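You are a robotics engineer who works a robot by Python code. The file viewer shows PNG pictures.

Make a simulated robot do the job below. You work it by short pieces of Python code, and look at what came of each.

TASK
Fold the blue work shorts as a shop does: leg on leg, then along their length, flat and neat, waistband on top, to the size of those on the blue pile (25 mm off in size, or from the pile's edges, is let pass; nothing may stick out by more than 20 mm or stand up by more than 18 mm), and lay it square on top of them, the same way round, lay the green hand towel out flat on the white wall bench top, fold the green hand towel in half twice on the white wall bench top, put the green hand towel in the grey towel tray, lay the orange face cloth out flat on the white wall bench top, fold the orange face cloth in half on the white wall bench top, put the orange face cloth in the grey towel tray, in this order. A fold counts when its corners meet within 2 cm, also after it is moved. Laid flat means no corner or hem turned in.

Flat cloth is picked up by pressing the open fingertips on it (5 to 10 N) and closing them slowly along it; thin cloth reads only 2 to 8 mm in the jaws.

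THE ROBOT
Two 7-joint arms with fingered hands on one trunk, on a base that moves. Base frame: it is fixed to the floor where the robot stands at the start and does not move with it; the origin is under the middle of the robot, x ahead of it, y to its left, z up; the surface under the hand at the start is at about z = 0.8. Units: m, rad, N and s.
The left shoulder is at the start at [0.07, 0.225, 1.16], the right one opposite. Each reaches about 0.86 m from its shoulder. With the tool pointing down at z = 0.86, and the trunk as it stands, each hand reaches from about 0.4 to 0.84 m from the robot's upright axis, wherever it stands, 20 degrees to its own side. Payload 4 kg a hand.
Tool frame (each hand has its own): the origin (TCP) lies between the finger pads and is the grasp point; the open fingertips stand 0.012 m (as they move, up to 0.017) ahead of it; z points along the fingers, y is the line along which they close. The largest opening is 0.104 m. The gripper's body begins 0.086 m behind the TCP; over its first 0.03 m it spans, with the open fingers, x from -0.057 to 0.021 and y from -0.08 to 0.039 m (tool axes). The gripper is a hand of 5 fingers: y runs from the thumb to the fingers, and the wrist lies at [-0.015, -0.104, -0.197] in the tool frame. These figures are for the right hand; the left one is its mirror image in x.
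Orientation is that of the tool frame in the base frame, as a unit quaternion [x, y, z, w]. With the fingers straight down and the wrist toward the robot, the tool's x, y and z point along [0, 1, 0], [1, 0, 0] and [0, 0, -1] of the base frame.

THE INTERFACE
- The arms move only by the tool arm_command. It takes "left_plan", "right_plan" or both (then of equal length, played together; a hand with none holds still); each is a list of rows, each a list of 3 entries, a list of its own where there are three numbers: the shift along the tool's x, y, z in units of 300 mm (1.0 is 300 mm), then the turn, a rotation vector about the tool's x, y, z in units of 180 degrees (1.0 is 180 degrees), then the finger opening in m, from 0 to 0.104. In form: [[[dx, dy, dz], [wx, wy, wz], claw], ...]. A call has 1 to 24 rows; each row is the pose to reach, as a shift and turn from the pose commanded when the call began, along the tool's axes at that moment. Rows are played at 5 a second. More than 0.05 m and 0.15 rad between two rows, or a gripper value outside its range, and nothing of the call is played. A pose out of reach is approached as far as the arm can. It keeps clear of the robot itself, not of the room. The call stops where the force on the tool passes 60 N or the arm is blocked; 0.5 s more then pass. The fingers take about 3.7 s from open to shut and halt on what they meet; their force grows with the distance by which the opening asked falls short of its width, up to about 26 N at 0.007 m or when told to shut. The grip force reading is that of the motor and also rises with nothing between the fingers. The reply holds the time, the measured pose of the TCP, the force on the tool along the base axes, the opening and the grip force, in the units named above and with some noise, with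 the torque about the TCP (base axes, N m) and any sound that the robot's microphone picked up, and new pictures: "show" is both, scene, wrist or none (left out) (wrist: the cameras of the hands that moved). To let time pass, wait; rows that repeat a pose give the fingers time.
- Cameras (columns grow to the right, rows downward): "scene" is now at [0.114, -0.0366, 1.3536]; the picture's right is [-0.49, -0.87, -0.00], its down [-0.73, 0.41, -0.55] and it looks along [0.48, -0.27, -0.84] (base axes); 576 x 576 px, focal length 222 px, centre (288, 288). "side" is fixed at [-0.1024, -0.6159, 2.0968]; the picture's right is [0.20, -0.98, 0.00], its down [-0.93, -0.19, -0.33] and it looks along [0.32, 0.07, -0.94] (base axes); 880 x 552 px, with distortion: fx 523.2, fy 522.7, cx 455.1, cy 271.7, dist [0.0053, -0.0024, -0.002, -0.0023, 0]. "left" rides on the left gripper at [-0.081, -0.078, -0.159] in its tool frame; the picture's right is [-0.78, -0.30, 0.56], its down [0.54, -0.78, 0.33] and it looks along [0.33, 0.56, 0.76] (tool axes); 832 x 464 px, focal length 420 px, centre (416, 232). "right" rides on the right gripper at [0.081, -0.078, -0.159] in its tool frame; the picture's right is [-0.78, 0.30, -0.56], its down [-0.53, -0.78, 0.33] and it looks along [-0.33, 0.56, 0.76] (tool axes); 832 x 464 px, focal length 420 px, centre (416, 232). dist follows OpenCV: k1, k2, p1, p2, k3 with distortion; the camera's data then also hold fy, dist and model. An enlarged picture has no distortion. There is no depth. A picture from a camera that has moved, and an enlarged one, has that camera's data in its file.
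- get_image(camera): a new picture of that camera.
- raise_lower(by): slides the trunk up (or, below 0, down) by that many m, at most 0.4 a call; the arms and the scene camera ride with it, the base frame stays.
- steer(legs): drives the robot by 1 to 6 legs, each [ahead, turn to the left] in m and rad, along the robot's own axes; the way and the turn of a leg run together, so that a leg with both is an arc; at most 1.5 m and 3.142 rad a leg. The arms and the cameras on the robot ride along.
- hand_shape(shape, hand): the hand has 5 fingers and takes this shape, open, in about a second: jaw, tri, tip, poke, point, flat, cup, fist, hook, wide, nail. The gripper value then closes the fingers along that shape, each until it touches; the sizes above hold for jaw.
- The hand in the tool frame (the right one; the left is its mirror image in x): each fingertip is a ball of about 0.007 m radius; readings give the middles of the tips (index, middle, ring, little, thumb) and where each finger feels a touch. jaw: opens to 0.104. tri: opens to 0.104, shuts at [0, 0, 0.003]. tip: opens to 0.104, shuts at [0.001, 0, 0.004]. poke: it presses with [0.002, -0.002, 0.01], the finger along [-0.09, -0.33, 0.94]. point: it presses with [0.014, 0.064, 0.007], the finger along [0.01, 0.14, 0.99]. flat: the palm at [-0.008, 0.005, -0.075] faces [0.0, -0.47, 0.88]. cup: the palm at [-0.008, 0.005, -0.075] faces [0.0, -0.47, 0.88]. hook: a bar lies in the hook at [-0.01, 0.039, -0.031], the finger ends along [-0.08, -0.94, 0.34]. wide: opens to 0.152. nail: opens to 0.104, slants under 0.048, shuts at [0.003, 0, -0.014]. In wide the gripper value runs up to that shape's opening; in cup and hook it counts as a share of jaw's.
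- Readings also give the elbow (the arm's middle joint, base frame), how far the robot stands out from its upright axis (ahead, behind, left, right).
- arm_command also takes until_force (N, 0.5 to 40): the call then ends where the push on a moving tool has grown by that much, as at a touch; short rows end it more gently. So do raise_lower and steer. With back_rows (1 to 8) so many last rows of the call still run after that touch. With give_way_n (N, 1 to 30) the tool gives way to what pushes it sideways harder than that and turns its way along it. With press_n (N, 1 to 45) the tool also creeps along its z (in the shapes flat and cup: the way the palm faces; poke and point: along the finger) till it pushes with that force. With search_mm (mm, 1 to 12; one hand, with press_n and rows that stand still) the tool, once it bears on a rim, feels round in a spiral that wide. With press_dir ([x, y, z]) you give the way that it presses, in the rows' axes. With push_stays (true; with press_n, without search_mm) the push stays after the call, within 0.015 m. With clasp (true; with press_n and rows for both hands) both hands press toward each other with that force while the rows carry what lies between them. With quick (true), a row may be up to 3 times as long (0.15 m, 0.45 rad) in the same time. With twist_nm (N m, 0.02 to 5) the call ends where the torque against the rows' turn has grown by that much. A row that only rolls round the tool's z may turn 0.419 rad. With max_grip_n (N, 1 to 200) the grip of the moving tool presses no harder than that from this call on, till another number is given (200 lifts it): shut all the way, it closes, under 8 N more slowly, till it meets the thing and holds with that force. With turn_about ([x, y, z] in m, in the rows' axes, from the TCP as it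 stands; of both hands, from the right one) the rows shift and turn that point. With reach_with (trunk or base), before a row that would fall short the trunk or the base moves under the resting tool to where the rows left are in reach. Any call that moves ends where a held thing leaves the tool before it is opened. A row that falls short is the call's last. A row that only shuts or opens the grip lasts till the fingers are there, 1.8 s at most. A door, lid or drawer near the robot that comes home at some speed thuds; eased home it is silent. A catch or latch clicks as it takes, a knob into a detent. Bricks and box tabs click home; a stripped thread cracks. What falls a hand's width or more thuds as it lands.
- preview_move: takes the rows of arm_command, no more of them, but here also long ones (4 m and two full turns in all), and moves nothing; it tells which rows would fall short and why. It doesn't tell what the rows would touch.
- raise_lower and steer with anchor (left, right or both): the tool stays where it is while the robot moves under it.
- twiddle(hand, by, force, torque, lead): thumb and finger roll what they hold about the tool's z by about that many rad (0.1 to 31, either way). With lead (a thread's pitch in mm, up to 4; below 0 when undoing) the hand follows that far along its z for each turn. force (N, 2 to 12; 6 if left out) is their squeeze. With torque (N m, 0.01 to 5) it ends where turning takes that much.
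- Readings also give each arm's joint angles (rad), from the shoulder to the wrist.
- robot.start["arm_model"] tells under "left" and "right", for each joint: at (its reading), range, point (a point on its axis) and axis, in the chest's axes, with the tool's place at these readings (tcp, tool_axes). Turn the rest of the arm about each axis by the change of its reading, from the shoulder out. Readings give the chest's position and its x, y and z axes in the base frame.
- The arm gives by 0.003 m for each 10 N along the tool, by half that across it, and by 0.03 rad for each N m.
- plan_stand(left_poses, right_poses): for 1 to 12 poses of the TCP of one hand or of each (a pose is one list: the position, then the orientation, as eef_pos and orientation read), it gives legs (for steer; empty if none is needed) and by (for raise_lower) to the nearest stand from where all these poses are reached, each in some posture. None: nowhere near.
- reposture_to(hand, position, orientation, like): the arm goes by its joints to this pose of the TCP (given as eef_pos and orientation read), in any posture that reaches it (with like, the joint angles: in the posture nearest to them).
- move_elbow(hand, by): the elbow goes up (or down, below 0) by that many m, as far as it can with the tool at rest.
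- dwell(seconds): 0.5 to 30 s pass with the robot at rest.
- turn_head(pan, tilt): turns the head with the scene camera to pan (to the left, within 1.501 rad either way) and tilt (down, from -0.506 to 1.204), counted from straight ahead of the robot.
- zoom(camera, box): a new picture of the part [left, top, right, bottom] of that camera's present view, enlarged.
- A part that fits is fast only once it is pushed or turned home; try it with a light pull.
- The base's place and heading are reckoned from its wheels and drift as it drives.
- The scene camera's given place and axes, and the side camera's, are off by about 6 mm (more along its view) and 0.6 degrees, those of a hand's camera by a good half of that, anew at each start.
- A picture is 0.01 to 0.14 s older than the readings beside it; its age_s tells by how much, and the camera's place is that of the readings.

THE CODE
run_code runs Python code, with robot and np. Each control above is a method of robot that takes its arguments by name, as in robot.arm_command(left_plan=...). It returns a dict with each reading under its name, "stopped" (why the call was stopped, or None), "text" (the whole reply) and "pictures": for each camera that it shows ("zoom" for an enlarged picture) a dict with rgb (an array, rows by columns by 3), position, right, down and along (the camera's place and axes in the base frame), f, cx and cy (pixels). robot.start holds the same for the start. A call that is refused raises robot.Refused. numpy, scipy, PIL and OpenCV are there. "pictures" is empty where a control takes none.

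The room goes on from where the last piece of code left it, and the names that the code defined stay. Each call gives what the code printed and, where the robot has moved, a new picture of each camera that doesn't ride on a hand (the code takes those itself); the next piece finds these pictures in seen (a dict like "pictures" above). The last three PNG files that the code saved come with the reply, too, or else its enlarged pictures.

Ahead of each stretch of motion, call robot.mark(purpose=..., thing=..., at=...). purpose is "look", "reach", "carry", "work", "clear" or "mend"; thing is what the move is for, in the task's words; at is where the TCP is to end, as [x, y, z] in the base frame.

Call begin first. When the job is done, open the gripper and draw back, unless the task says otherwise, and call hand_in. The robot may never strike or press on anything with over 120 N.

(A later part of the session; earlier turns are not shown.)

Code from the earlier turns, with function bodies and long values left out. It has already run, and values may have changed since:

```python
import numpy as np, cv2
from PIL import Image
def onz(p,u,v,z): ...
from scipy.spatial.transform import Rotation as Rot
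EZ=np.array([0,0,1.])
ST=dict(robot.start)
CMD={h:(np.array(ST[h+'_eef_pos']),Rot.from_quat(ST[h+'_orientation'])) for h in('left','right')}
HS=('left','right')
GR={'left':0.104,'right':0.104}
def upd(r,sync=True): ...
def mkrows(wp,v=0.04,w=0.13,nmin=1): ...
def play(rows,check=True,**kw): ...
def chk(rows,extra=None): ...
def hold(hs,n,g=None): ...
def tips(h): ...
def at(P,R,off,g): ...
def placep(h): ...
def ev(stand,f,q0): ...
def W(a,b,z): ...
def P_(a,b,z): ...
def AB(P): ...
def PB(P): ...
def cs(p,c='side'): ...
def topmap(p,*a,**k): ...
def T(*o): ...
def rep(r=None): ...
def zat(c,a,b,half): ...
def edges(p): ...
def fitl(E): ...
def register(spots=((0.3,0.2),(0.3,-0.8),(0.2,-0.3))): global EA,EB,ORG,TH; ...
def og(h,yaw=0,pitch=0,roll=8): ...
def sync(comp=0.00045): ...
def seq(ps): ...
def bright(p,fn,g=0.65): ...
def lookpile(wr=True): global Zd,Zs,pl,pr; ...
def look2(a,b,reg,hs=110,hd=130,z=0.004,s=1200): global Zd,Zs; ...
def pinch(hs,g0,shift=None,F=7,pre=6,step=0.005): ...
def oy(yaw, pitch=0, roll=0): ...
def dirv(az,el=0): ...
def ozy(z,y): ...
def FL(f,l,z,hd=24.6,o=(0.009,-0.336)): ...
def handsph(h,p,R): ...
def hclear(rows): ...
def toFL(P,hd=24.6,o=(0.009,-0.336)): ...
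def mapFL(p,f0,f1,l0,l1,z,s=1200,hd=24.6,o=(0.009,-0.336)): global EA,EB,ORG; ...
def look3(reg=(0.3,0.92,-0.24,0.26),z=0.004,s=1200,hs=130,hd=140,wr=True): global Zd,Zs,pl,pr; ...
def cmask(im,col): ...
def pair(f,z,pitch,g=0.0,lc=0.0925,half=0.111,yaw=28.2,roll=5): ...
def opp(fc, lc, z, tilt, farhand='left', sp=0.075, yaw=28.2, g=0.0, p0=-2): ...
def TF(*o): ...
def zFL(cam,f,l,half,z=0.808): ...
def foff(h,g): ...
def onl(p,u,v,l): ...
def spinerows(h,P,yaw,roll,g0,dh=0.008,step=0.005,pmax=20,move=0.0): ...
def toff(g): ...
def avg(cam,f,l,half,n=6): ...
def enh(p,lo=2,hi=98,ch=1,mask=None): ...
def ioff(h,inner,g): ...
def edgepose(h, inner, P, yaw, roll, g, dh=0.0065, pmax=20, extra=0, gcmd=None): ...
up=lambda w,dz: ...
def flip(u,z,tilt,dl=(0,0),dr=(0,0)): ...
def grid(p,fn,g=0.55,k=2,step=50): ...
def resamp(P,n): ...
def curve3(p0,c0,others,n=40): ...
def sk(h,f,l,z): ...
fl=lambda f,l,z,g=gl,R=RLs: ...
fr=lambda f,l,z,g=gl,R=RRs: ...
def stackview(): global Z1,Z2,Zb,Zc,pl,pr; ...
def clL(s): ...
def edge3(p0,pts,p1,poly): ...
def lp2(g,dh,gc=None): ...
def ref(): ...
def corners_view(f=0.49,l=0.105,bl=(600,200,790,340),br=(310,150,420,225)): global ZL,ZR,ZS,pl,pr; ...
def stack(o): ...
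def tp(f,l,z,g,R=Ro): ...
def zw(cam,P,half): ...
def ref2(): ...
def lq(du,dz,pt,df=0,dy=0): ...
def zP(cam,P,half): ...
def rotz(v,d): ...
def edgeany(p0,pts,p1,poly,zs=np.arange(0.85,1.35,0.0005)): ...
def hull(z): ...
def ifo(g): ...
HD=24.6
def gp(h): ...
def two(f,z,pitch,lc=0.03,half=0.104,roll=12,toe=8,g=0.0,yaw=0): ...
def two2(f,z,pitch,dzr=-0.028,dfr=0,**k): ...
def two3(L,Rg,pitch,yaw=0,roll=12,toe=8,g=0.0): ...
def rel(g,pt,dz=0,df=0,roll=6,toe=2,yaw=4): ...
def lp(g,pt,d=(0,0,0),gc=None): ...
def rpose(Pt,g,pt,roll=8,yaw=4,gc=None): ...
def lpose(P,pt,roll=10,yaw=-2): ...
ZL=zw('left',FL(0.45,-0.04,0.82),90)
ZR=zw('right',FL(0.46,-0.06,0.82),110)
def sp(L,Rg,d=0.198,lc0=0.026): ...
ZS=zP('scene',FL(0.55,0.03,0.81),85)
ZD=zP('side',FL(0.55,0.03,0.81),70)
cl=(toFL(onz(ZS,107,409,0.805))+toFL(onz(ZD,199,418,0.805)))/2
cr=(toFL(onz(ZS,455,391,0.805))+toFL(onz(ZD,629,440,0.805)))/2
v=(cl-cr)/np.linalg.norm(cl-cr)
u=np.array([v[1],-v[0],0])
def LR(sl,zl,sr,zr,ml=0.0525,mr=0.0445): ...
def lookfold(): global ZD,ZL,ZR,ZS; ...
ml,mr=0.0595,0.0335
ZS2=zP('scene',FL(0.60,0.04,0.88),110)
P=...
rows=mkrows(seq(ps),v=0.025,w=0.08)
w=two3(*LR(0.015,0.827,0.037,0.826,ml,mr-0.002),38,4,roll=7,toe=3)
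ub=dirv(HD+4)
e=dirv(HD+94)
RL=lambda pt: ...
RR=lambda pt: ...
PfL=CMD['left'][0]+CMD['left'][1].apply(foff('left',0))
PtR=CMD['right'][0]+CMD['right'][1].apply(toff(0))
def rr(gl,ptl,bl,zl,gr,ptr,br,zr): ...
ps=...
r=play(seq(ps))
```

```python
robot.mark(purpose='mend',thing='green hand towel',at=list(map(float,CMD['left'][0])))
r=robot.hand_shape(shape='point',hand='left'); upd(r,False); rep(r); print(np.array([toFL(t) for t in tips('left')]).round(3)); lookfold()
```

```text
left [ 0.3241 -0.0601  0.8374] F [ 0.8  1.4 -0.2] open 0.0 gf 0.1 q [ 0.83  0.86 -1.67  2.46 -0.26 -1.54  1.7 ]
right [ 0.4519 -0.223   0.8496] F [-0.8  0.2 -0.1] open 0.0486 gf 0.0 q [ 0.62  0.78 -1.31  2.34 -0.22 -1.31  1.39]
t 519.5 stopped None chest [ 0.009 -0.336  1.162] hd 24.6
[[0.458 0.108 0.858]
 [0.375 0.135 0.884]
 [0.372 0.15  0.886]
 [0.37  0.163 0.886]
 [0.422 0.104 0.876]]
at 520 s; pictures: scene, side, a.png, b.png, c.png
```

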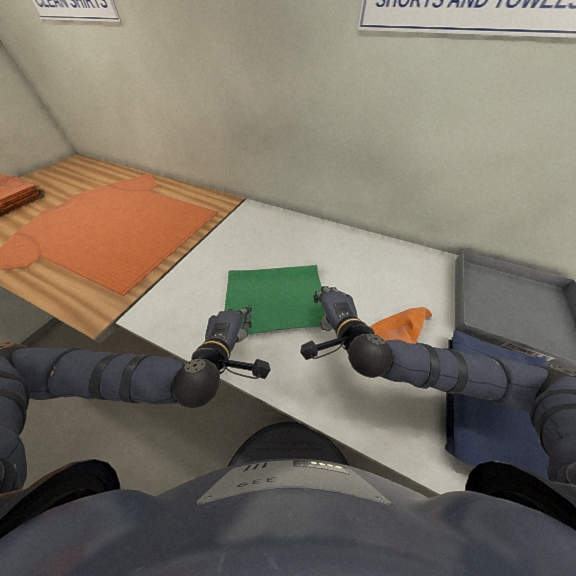

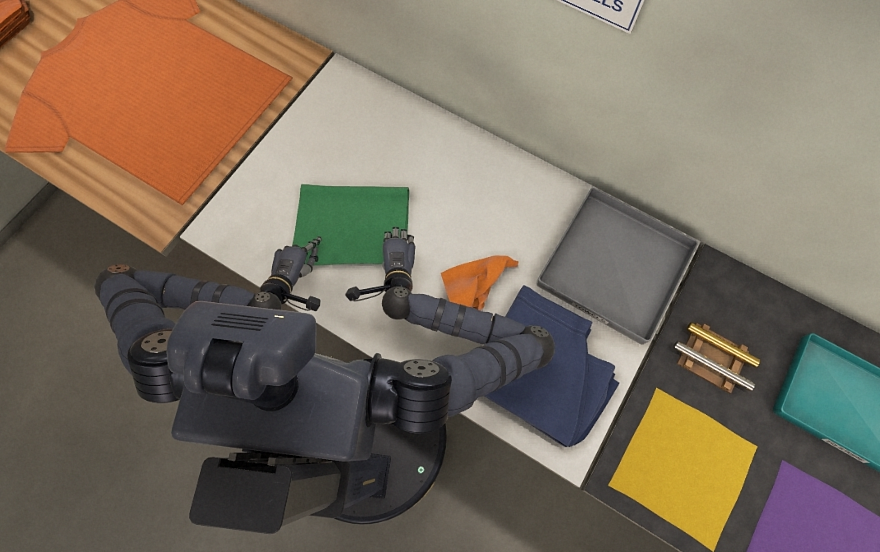

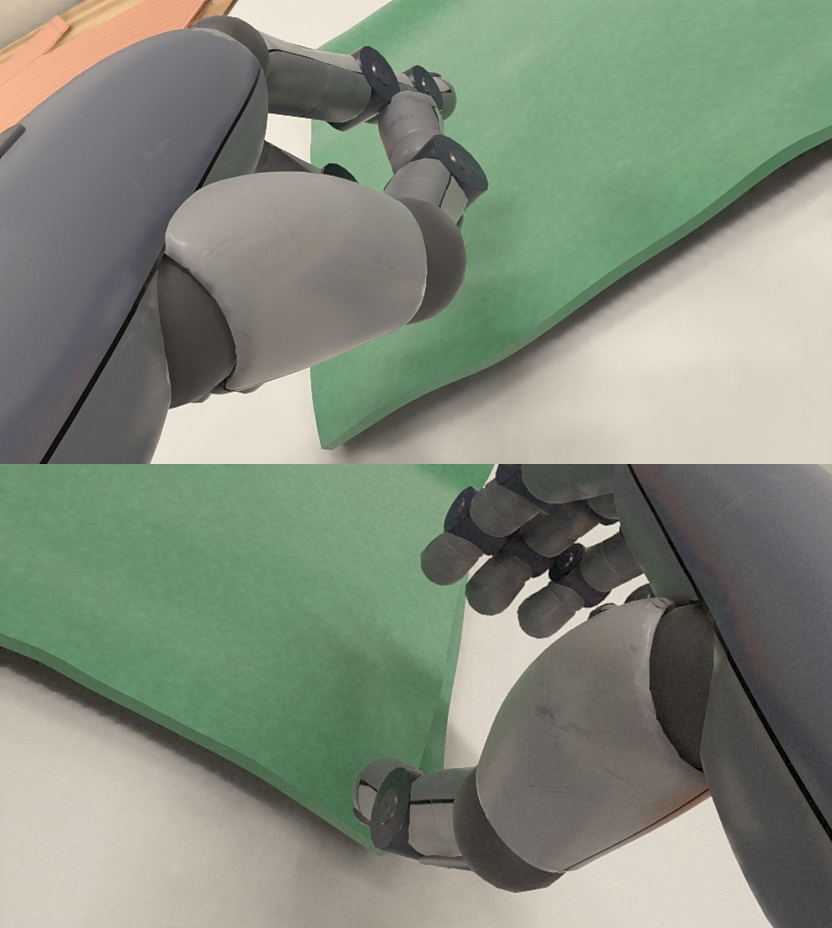

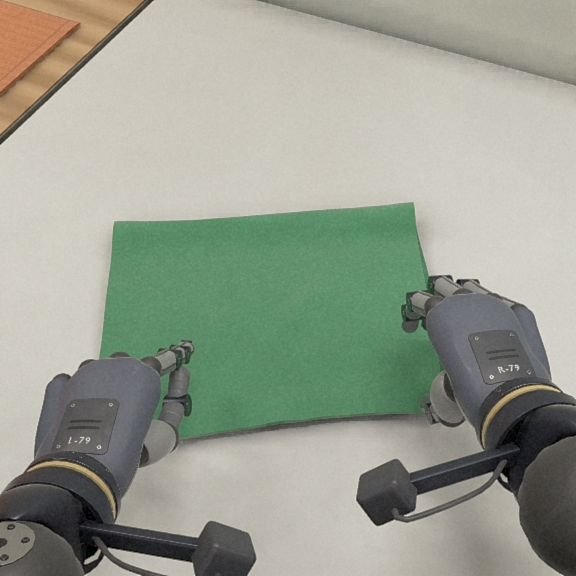

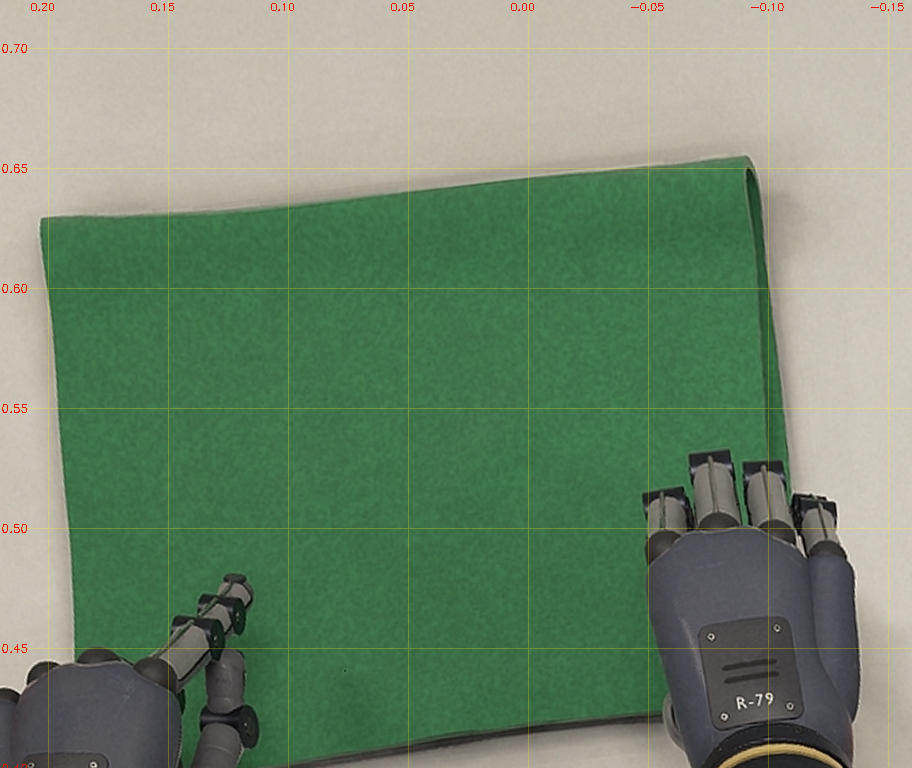

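```python
print('top left',toFL(onz(ZL,325,447,0.810)).round(4),'top right',toFL(onz(ZR,385,388,0.811)).round(4),'bot side',toFL(onz(ZR,444,300,0.805)).round(4),'top side',toFL(onz(ZR,423,300,0.813)).round(4))
sync()
PV=np.array([0.566,0.072]); tipo=np.array([-0.014,0.064,0.0])
tipo=Rot.from_quat(ST['left_orientation']).inv().apply(tips('left')[0]-np.array(ST['left_eef_pos'])); print(tipo)
RLp=oy(HD-30,8,-6)
lw=lambda z:at(FL(PV[0],PV[1],z),RLp,tipo,0.0)
c0=np.array([0.478,-0.058,0])
def rw(th,z=0.8185,g=0.048):
    d=rotz(c0-np.r_[PV,0],th); return (FL(PV[0]+d[0],PV[1]+d[1],z),oy(HD-12+th,-2.5,2),g)
pre=mkrows({'left':[lw(0.85),lw(0.822)],'right':[rw(0,0.845),rw(0,0.824)]},v=0.025,w=0.1)
rot={'left':[lw(0.815)]*12,'right':[rw(t) for t in np.linspace(85/12,85,12)]}
print(len(pre['left']),hclear(pre).min(),hclear(rot)); print(chk(pre,rot))
```

```text
top left [0.3967 0.1834 0.81  ] top right [ 0.4248 -0.0974  0.811 ] bot side [ 0.4681 -0.1108  0.805 ] top side [ 0.4554 -0.1005  0.813 ]
[-0.0126  0.06    0.0018]
8 0.019 [0.047 0.065 0.083 0.101 0.118 0.135 0.151 0.154 0.154 0.153 0.151 0.148]
every row is in reach
at 520 s; pictures: scene, side
```

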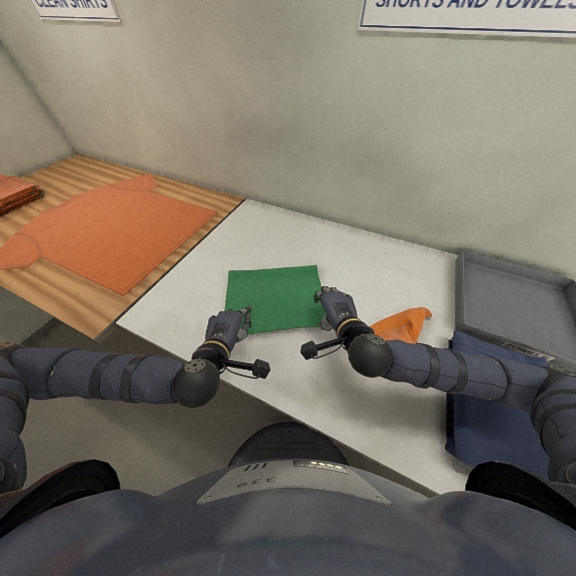

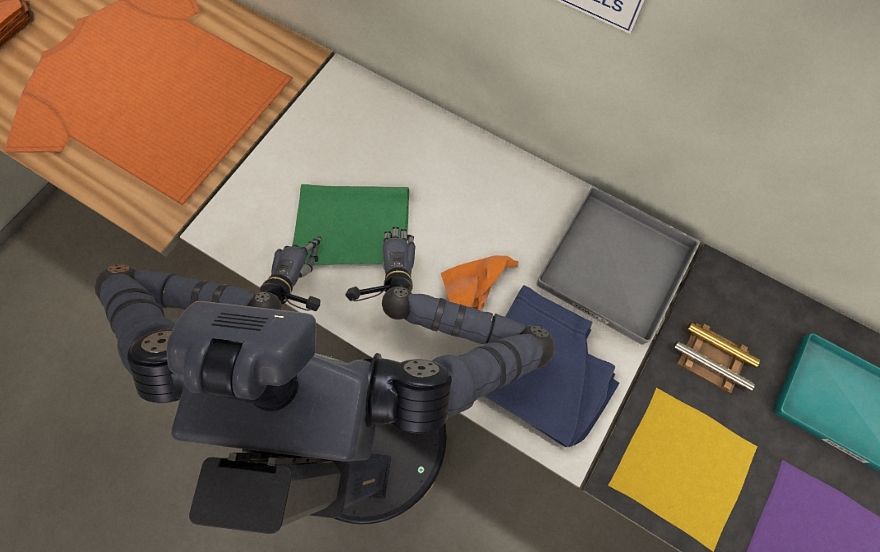

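```python
RLp=oy(HD-38,8,-8)
def rw(th,z=0.8185,g=0.048):
    d=rotz(c0-np.r_[PV,0],th); return (FL(PV[0]+d[0],PV[1]+d[1],z),oy(HD-9+th,-2.5,2),g)
pre=mkrows({'left':[lw(0.85),lw(0.8185)],'right':[rw(0,0.845),rw(0,0.8215)]},v=0.025,w=0.1); print(hclear(pre).min())
robot.mark(purpose='reach',thing='green hand towel',at=list(map(float,pre['right'][-1][0])))
r=play(pre); rep(r)
robot.mark(purpose='work',thing='green hand towel',at=list(map(float,rw(85)[0])))
r=play(hold(HS,4),press_n=3.5); rep(r); print(toFL(tips('left')[0]),np.array([toFL(t) for t in tips('right')])[:,2])
```

```text
0.035
left [ 0.4386 -0.0092  0.8104] F [-0.2  0.5  0.1] open 0.0 gf 0.2 q [ 1.4   0.87 -1.9   1.85  0.9  -0.41  0.74]
right [ 0.4678 -0.1893  0.8211] F [-0.5 -0.7  2.1] open 0.0479 gf 0.0 q [ 0.77  0.44 -1.15  2.01  0.31 -1.72  1.34]
t 522.1 stopped None chest [ 0.009 -0.336  1.162] hd 24.6
left [ 0.4395 -0.0109  0.8055] F [0.4 1.7 0.7] open 0.0961 gf 0.1 q [ 1.38  0.87 -1.89  1.84  0.88 -0.41  0.75]
right [ 0.4677 -0.1893  0.8205] F [-0.1 -0.6  3.1] open 0.0479 gf 0.1 q [ 0.77  0.44 -1.15  2.01  0.31 -1.72  1.34]
t 523.4 stopped None chest [ 0.009 -0.336  1.162] hd 24.6
[0.5682536  0.06695584 0.81819931] [0.81567547 0.815022   0.81786636 0.82980843 0.81873198]
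at 523 s; pictures: scene, side
```

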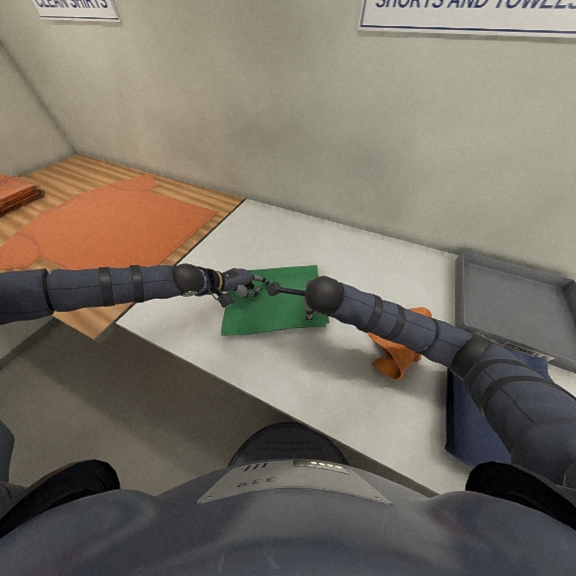

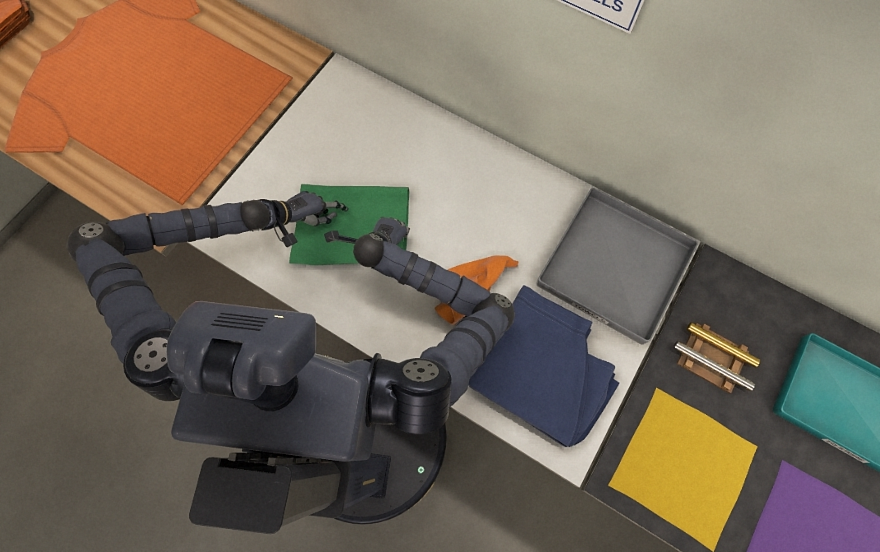

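```python
print(np.array(ST['left_fingertips'])); print([l for l in r['text'].split('\n') if 'touch' in l or 'press' in l][:6])
ZL=zw('left',FL(0.566,0.07,0.815),120); ZR=zw('right',FL(0.566,0.07,0.815),120); bright({'rgb':np.vstack([ZL['rgb'],ZR['rgb']])},'a.png',0.7)
ZS=zP('scene',FL(0.53,0.05,0.81),75); bright(ZS,'b.png',0.7)
ZD=zP('side',FL(0.55,0.03,0.81),70); Image.fromarray(mapFL(ZD,0.37,0.69,-0.16,0.22,0.812,2400)).save('c.png')
```

```text
[[-0.0137  0.0643 -0.002 ]
 [ 0.0102 -0.0072 -0.057 ]
 [ 0.0244 -0.01   -0.0629]
 [ 0.0367 -0.0096 -0.0671]
 [-0.0177  0.0317 -0.0264]]
[]
at 523 s; pictures: a.png, b.png, c.png
```

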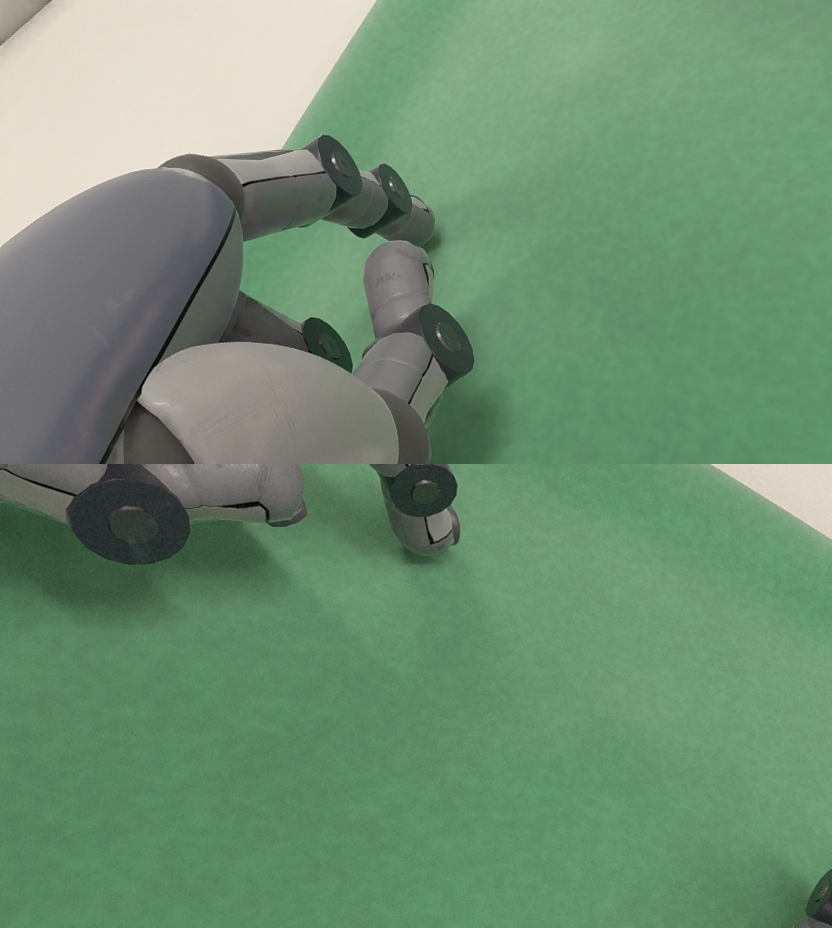

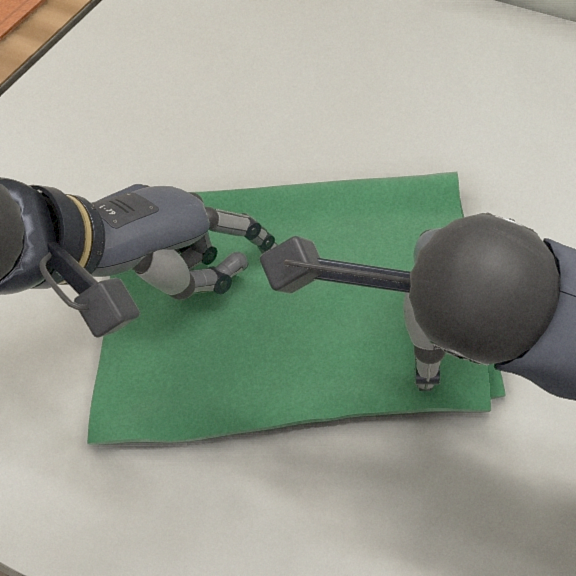

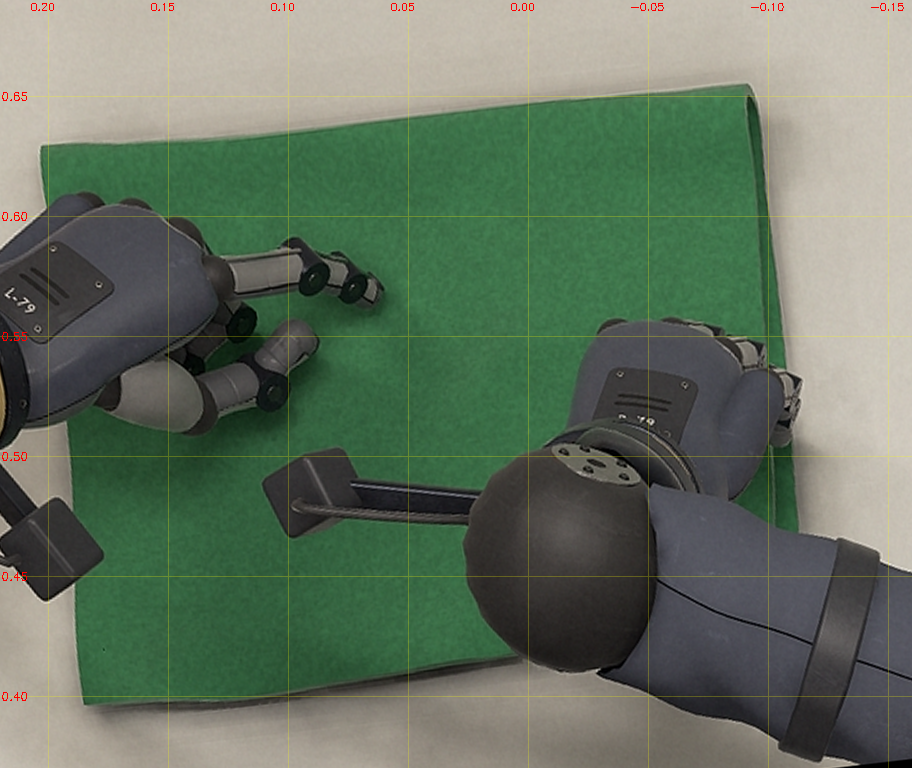

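```python
Z=zP('scene',FL(0.43,-0.10,0.81),20); bright(Z,'a.png',0.6); Z2=zP('scene',FL(0.41,0.175,0.81),20); bright(Z2,'b.png',0.6)
print(toFL(onz(ZS,489,410,0.811)),toFL(onz(ZS,505,397,0.804)))
```

```text
[ 0.42267005 -0.0976396   0.811     ] [ 0.43709496 -0.11175471  0.804     ]
at 523 s; pictures: a.png, b.png
```

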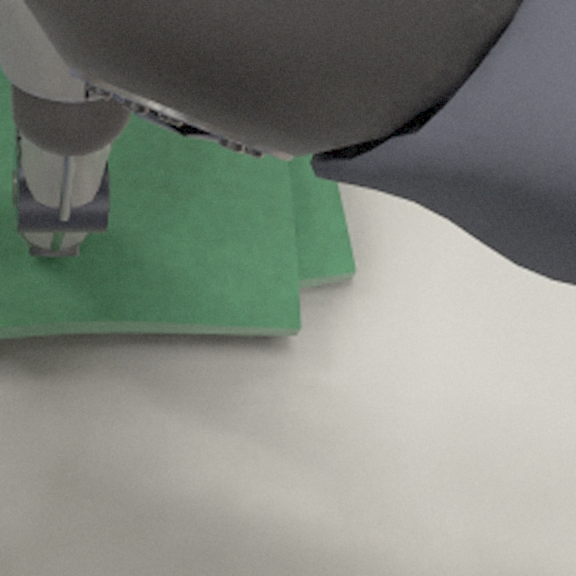

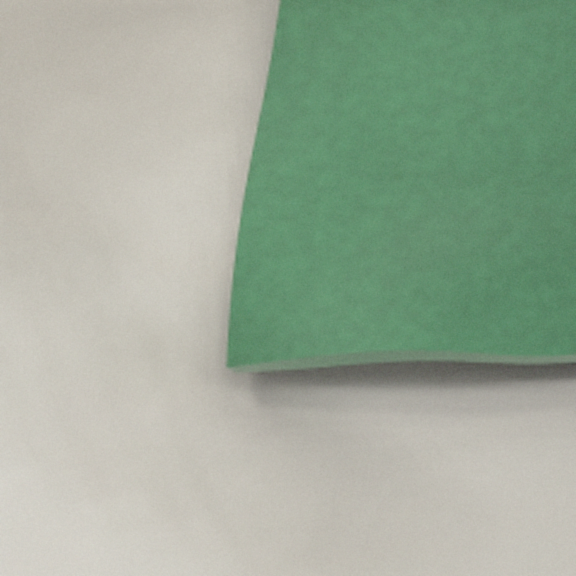

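```python
d=dirv(HD+4)*0.045
rows={h:[(CMD[h][0]+d*k/4,CMD[h][1],GR[h]) for k in range(1,5)] for h in HS}
robot.mark(purpose='mend',thing='green hand towel',at=list(map(float,rows['right'][-1][0])))
r=play(rows)
wl=[up((CMD['left'][0],CMD['left'][1],0.0),0.025),(FL(0.455,0.135,0.862),oy(HD+2,8,-7),0.0)]
wr=[up((CMD['right'][0],CMD['right'][1],0.048),0.02),(FL(0.478,-0.062,0.85),oy(HD+7,8,7),0.055)]
rows=mkrows({'left':wl,'right':wr},v=0.025,w=0.11); print(hclear(rows).min())
r=play(rows); r=robot.hand_shape(shape='jaw',hand='left'); upd(r,False); GR['left']=0.104; rep(r)
def lookfold(f0=0.40):
    global ZL,ZR,ZS,ZD
    ZL=zw('left',FL(f0+0.05,0.15,0.81),130); ZR=zw('right',FL(f0+0.07,-0.08,0.81),130); bright({'rgb':np.vstack([ZL['rgb'],ZR['rgb']])},'a.png',0.7)
    ZS=zP('scene',FL(0.55,0.03,0.81),85); bright(ZS,'b.png',0.7)
    ZD=zP('side',FL(0.55,0.03,0.81),70); Image.fromarray(mapFL(ZD,0.40,0.72,-0.16,0.22,0.812,2400)).save('c.png')
lookfold()
```

```text
0.028
left [ 0.3669 -0.023   0.8616] F [ 1.   1.  -0.7] open 0.0927 gf 0.0 q [ 1.23  0.91 -1.69  2.34  0.34 -1.33  1.69]
right [ 0.4692 -0.1933  0.85  ] F [-1.8  0.4  0.7] open 0.0536 gf 0.2 q [ 0.73  0.64 -1.13  2.18  0.28 -1.4   1.2 ]
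t 528.0 stopped None chest [ 0.009 -0.336  1.162] hd 24.6
at 529 s; pictures: scene, side, a.png, b.png, c.png
```

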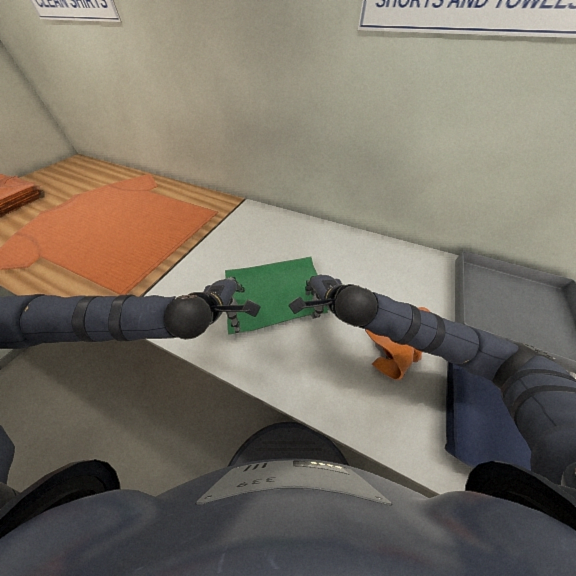

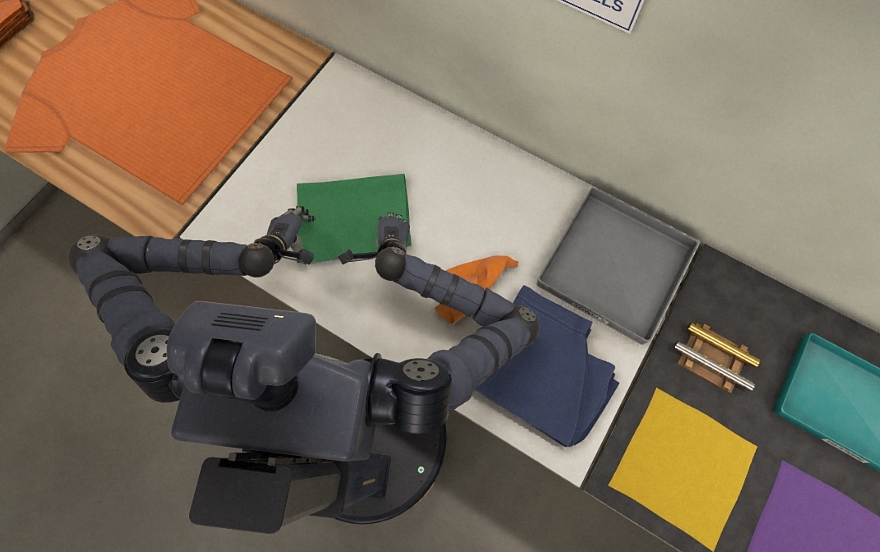

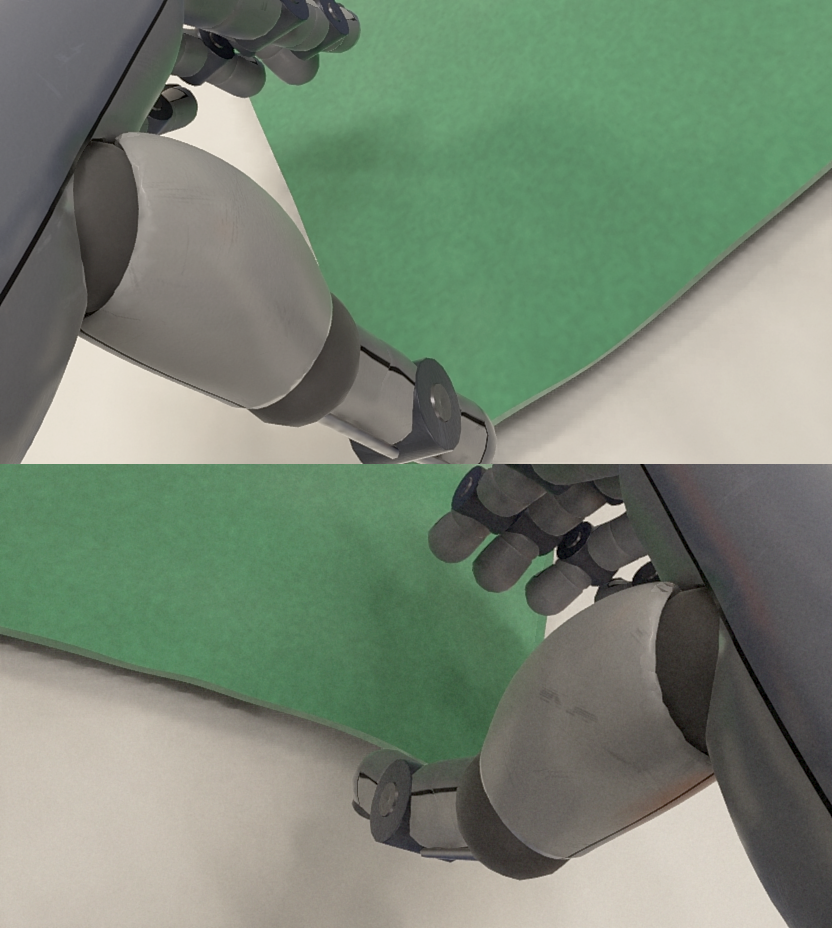

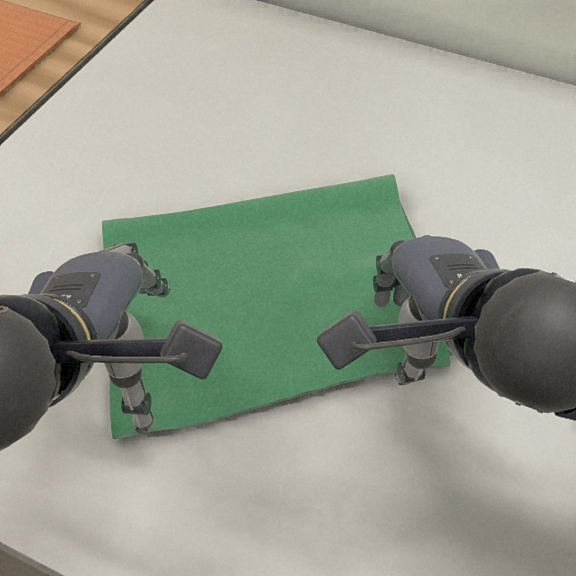

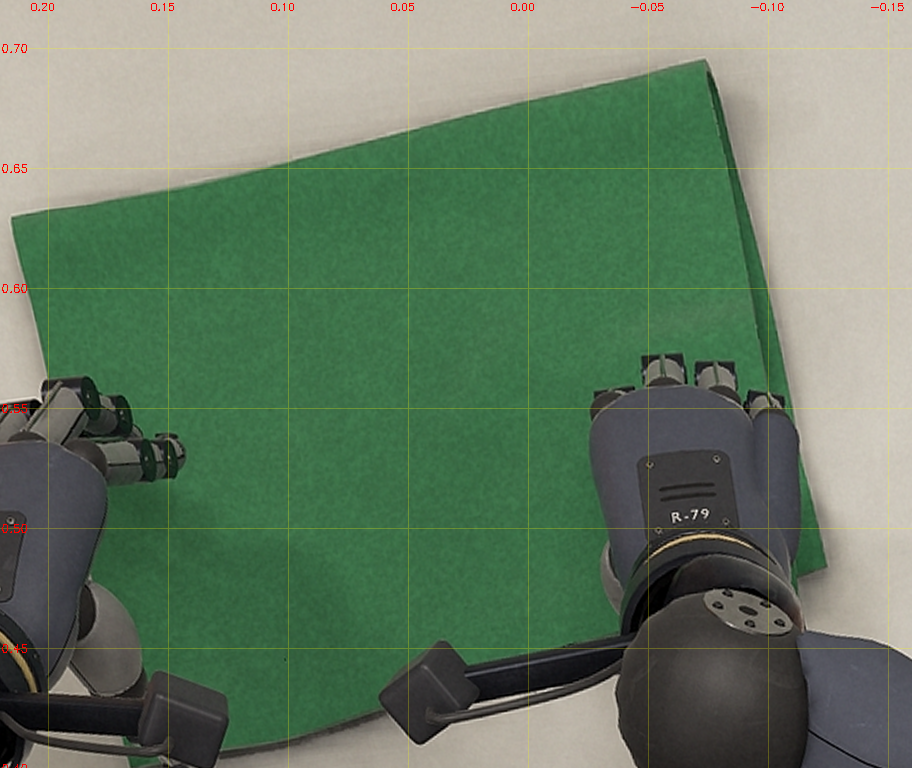

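```python
tl=toFL(onz(ZS,112,438,0.810)); Hm=[toFL(onz(ZR,u_,v_,0.811)) for u_,v_ in ((420,297),(300,255),(200,218),(10,170))]; print(tl,np.round(Hm,4))
Hl=[toFL(onz(ZL,u_,v_,0.811)) for u_,v_ in ((500,420),(600,362),(700,282),(825,173))]; print(np.round(Hl,4))
br=toFL(onz(ZS,451,364,0.804)); print('bottom right',br)
print(np.array(ST['left_fingertips']))
```

```text
[0.39988197 0.1673567  0.81      ] [[ 0.4693 -0.0811  0.811 ]
 [ 0.4607 -0.0446  0.811 ]
 [ 0.4546 -0.0168  0.811 ]
 [ 0.4398  0.0266  0.811 ]]
[[0.4082 0.1362 0.811 ]
 [0.4127 0.1062 0.811 ]
 [0.4218 0.0751 0.811 ]
 [0.435  0.036  0.811 ]]
bottom right [ 0.4732194  -0.11170631  0.804     ]
[[-0.0065  0.0541  0.0038]
 [ 0.0098  0.0486  0.0043]
 [ 0.028   0.0544  0.0008]
 [ 0.0439  0.0465 -0.0136]
 [-0.002  -0.0552  0.0035]]
at 529 s; pictures: none, as the robot has not moved
```

```python
YT=13.5; ut=np.array([np.cos(np.radians(YT)),np.sin(np.radians(YT)),0]); vt=np.array([-ut[1],ut[0],0])
He={'left':np.array([0.4085,0.132,0]),'right':np.array([0.4675,-0.077,0])}
YW={'left':HD+YT-8,'right':HD+YT+3}; RO={'left':-6,'right':6}
PIN={}
for h in HS:
    dv=dirv(YW[h]); side=dirv(YW[h]+90)*(0.011 if h=='left' else -0.011)
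    PIN[h]=FL(*He[h][:2],0.8150)+dv*0.043+side
def eg(g,dh,gc=None,dz=0): return {h:edgepose(h,'f',PIN[h]+EZ*dz,YW[h],RO[h],g,dh=dh,gcmd=gc) for h in HS}
pre=mkrows(seq([eg(0.052,0.0055,dz=0.02),eg(0.050,0.0055)]),v=0.015,w=0.1,nmin=9)
cl_=seq([eg(0.044,0.0055),eg(0.038,0.0055),eg(0.034,0.0055),eg(0.030,0.002),eg(0.025,-0.0025),eg(0.018,-0.004),eg(0.011,-0.004),eg(0.005,-0.003),eg(0.005,-0.003,0)])
for h in HS: print(h,np.array([toFL(p+R.apply(toff(g))) for p,R,g in [pre[h][-1]]+cl_[h]]).round(4)[:,[0,2]].tolist())
print(hclear(pre).min(),hclear(cl_).min(),chk(pre,cl_))
```

```text
left [[0.3867, 0.8101], [0.3927, 0.8101], [0.3987, 0.8101], [0.4027, 0.8101], [0.4065, 0.8136], [0.4115, 0.8181], [0.4187, 0.8196], [0.4257, 0.8196], [0.4291, 0.8185], [0.4315, 0.8183]]
right [[0.4466, 0.8101], [0.4524, 0.8101], [0.4581, 0.8101], [0.462, 0.8101], [0.4656, 0.8136], [0.4705, 0.8181], [0.4774, 0.8196], [0.4842, 0.8196], [0.4874, 0.8185], [0.4898, 0.8183]]
0.033 0.041 every row is in reach
at 531 s; pictures: scene, side
```

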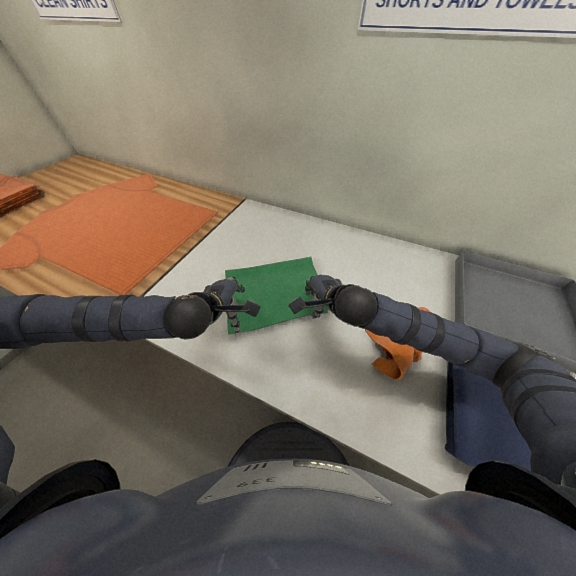

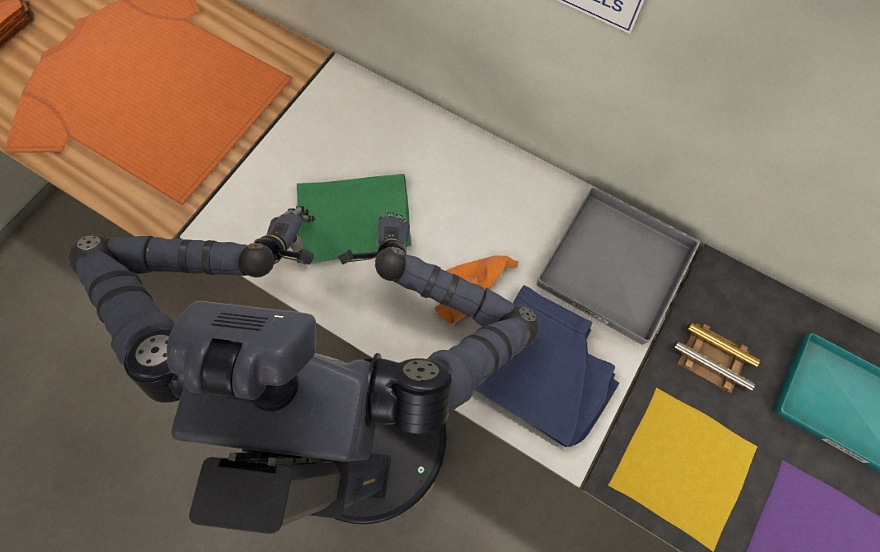

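```python
pre=mkrows(seq([eg(0.052,0.007,dz=0.018),eg(0.050,0.0072)]),v=0.015,w=0.1,nmin=10)
robot.mark(purpose='mend',thing='green hand towel',at=list(map(float,pre['right'][-1][0])))
r=play(pre); rep(r)
r=play(seq([eg(0.044,0.0072),eg(0.038,0.0072),eg(0.034,0.0072),eg(0.030,0.003),eg(0.026,-0.002)])); rep(r)
for h in HS: print(h,np.array([toFL(t) for t in tips(h)]).round(4)[[0,1,4]])
ZL=zw('left',FL(*He['left'][:2],0.815),80); ZR=zw('right',FL(*He['right'][:2],0.815),80); bright({'rgb':np.vstack([ZL['rgb'],ZR['rgb']])},'a.png',0.6)
ZL=zw('left',FL(*He['right'][:2],0.815),50); ZR=zw('right',FL(*He['left'][:2],0.815),50); bright({'rgb':np.vstack([ZL['rgb'],ZR['rgb']])},'b.png',0.6)
```

```text
left [ 0.3348 -0.0401  0.8162] F [-0.4  1.5  3.7] open 0.0464 gf 0.0 q [ 1.1   0.86 -1.77  2.36  0.16 -1.46  1.82]
right [ 0.4737 -0.2053  0.8162] F [-0.6  0.3  2.5] open 0.0509 gf 0.1 q [ 0.7   0.72 -1.16  2.13  0.33 -1.17  1.06]
t 533.9 stopped None chest [ 0.009 -0.336  1.162] hd 24.6
left [ 0.3456 -0.0336  0.82  ] F [-1.  -0.2  1. ] open 0.0205 gf 2.3 q [ 1.17  0.87 -1.7   2.29  0.44 -1.37  1.72]
right [ 0.4833 -0.197   0.8198] F [-1.7 -1.3  0.3] open 0.0179 gf 1.4 q [ 0.8   0.66 -1.14  2.03  0.55 -1.26  0.97]
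t 535.4 stopped None chest [ 0.009 -0.336  1.162] hd 24.6
left [[0.4453 0.1293 0.819 ]
 [0.4472 0.1466 0.8159]
 [0.4226 0.1332 0.8195]]
right [[ 0.5001 -0.0612  0.8169]
 [ 0.5074 -0.0762  0.8159]
 [ 0.4775 -0.0745  0.818 ]]
at 536 s; pictures: scene, side, a.png, b.png
```

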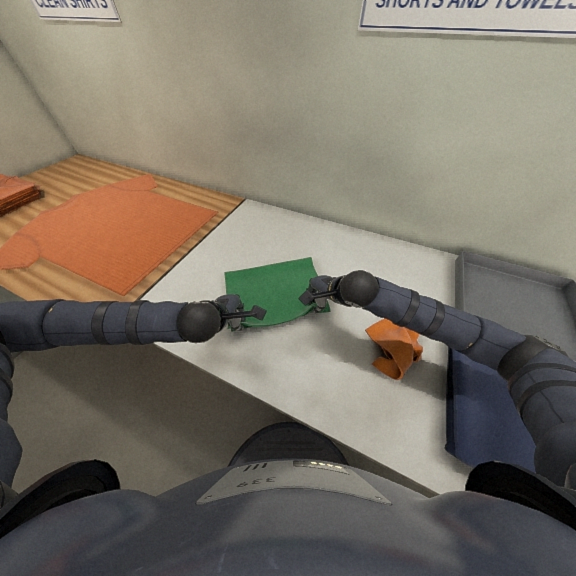

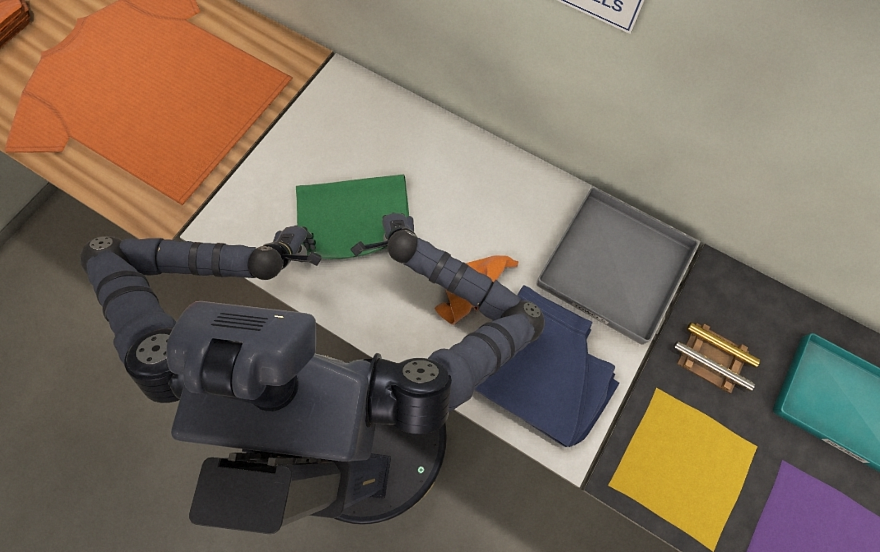

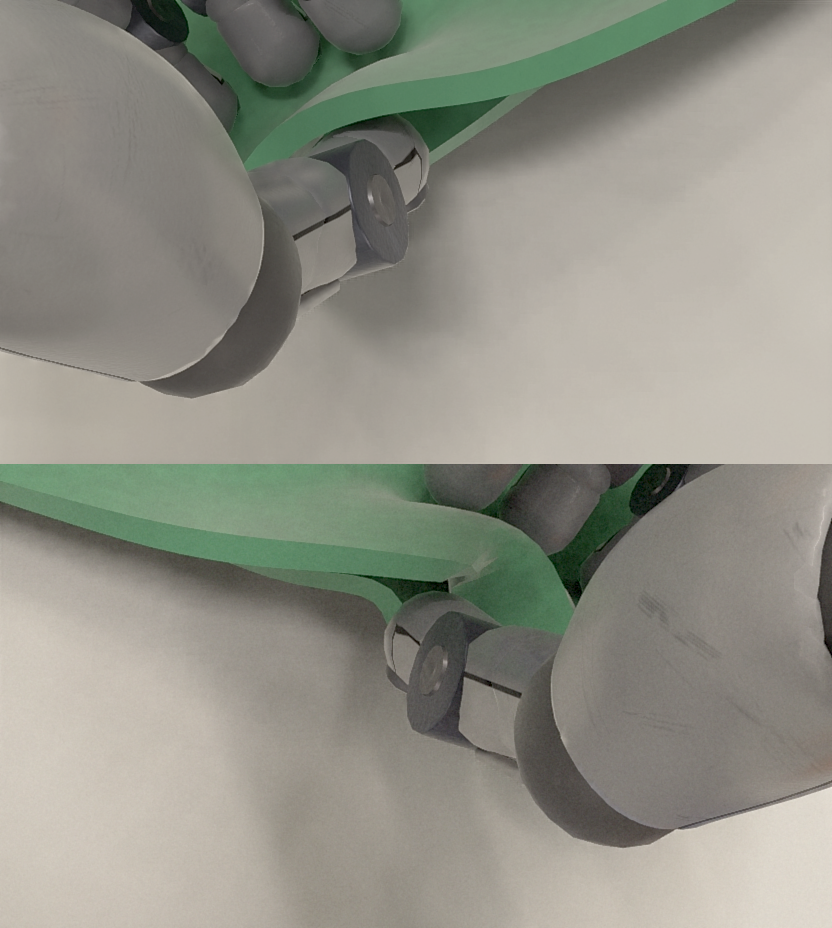

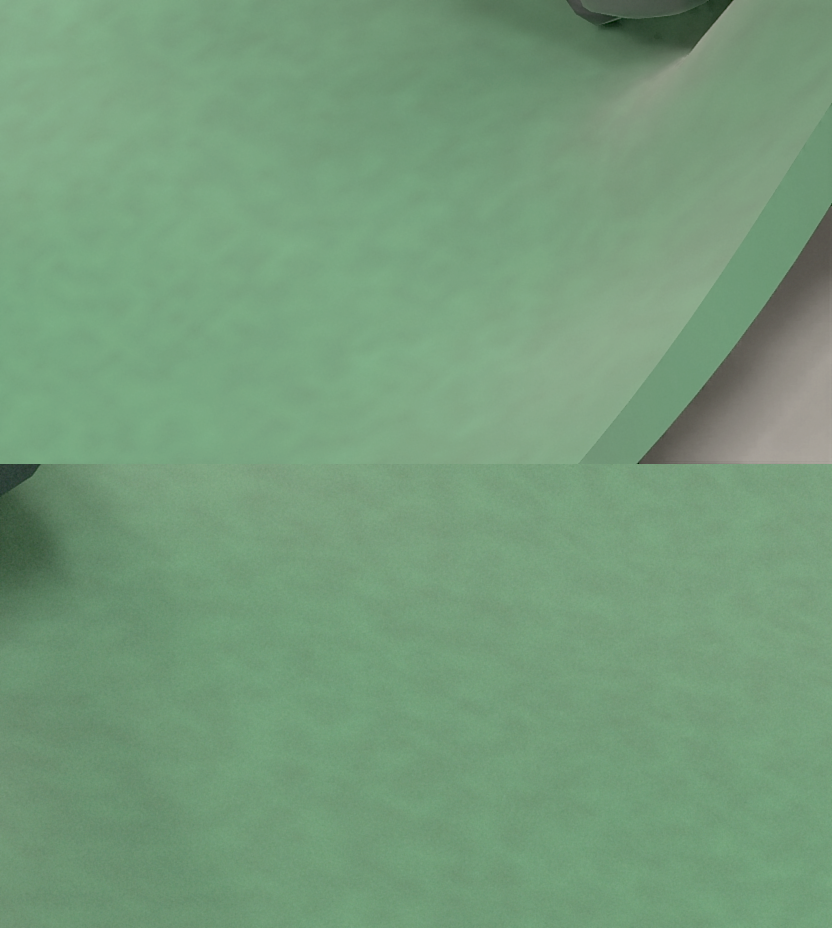

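```python
def eg(g,dh,gc=None,dz=0,pm=25): 
    o={}
    for h in HS:
        ge=max(g,0.010); pt=np.clip(np.degrees(np.arcsin(np.clip((dh+0.0015)/(0.015+ge),-0.9,0.9))),-pm,pm); R=oy(YW[h],pt,RO[h]); p,_,_=at(PIN[h]+EZ*dz,R,foff(h,ge),g); o[h]=(p,R,g if gc is None else gc)
    return o
ps=[eg(0.021,-0.0055,dz=0.001),eg(0.015,-0.005,dz=0.002),eg(0.009,-0.004,dz=0.003),eg(0.004,-0.003,dz=0.004)]+[eg(0.004,-0.002,0,dz=0.005)]*4
r=play(seq(ps)); rep(r)
for h in HS: print(np.array(ST[h+'_fingertips']))
ZL=zw('left',FL(*He['left'][:2],0.815),80); ZR=zw('right',FL(*He['right'][:2],0.815),80); bright({'rgb':np.vstack([ZL['rgb'],ZR['rgb']])},'a.png',0.6)
```

```text
left [ 0.3527 -0.0294  0.8256] F [ 0.9  1.1 -0.8] open 0.0068 gf 25.5 q [ 1.2   0.87 -1.69  2.27  0.48 -1.35  1.71]
right [ 0.4896 -0.1917  0.8248] F [-0.9  0.1  0.7] open 0.0068 gf 25.9 q [ 0.83  0.65 -1.15  2.    0.59 -1.26  0.96]
t 537.8 stopped None chest [ 0.01  -0.336  1.162] hd 24.6
[[-0.0054  0.0122  0.0037]
 [ 0.011   0.0095  0.0026]
 [ 0.028   0.0072  0.0005]
 [ 0.0428  0.0082 -0.0115]
 [-0.0012 -0.0021  0.0001]]
[[ 0.0046  0.011   0.0045]
 [-0.0109  0.0106  0.0031]
 [-0.0283  0.0069  0.    ]
 [-0.0431  0.0075 -0.0114]
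 [-0.0004 -0.006   0.0003]]
at 538 s; pictures: scene, side, a.png
```

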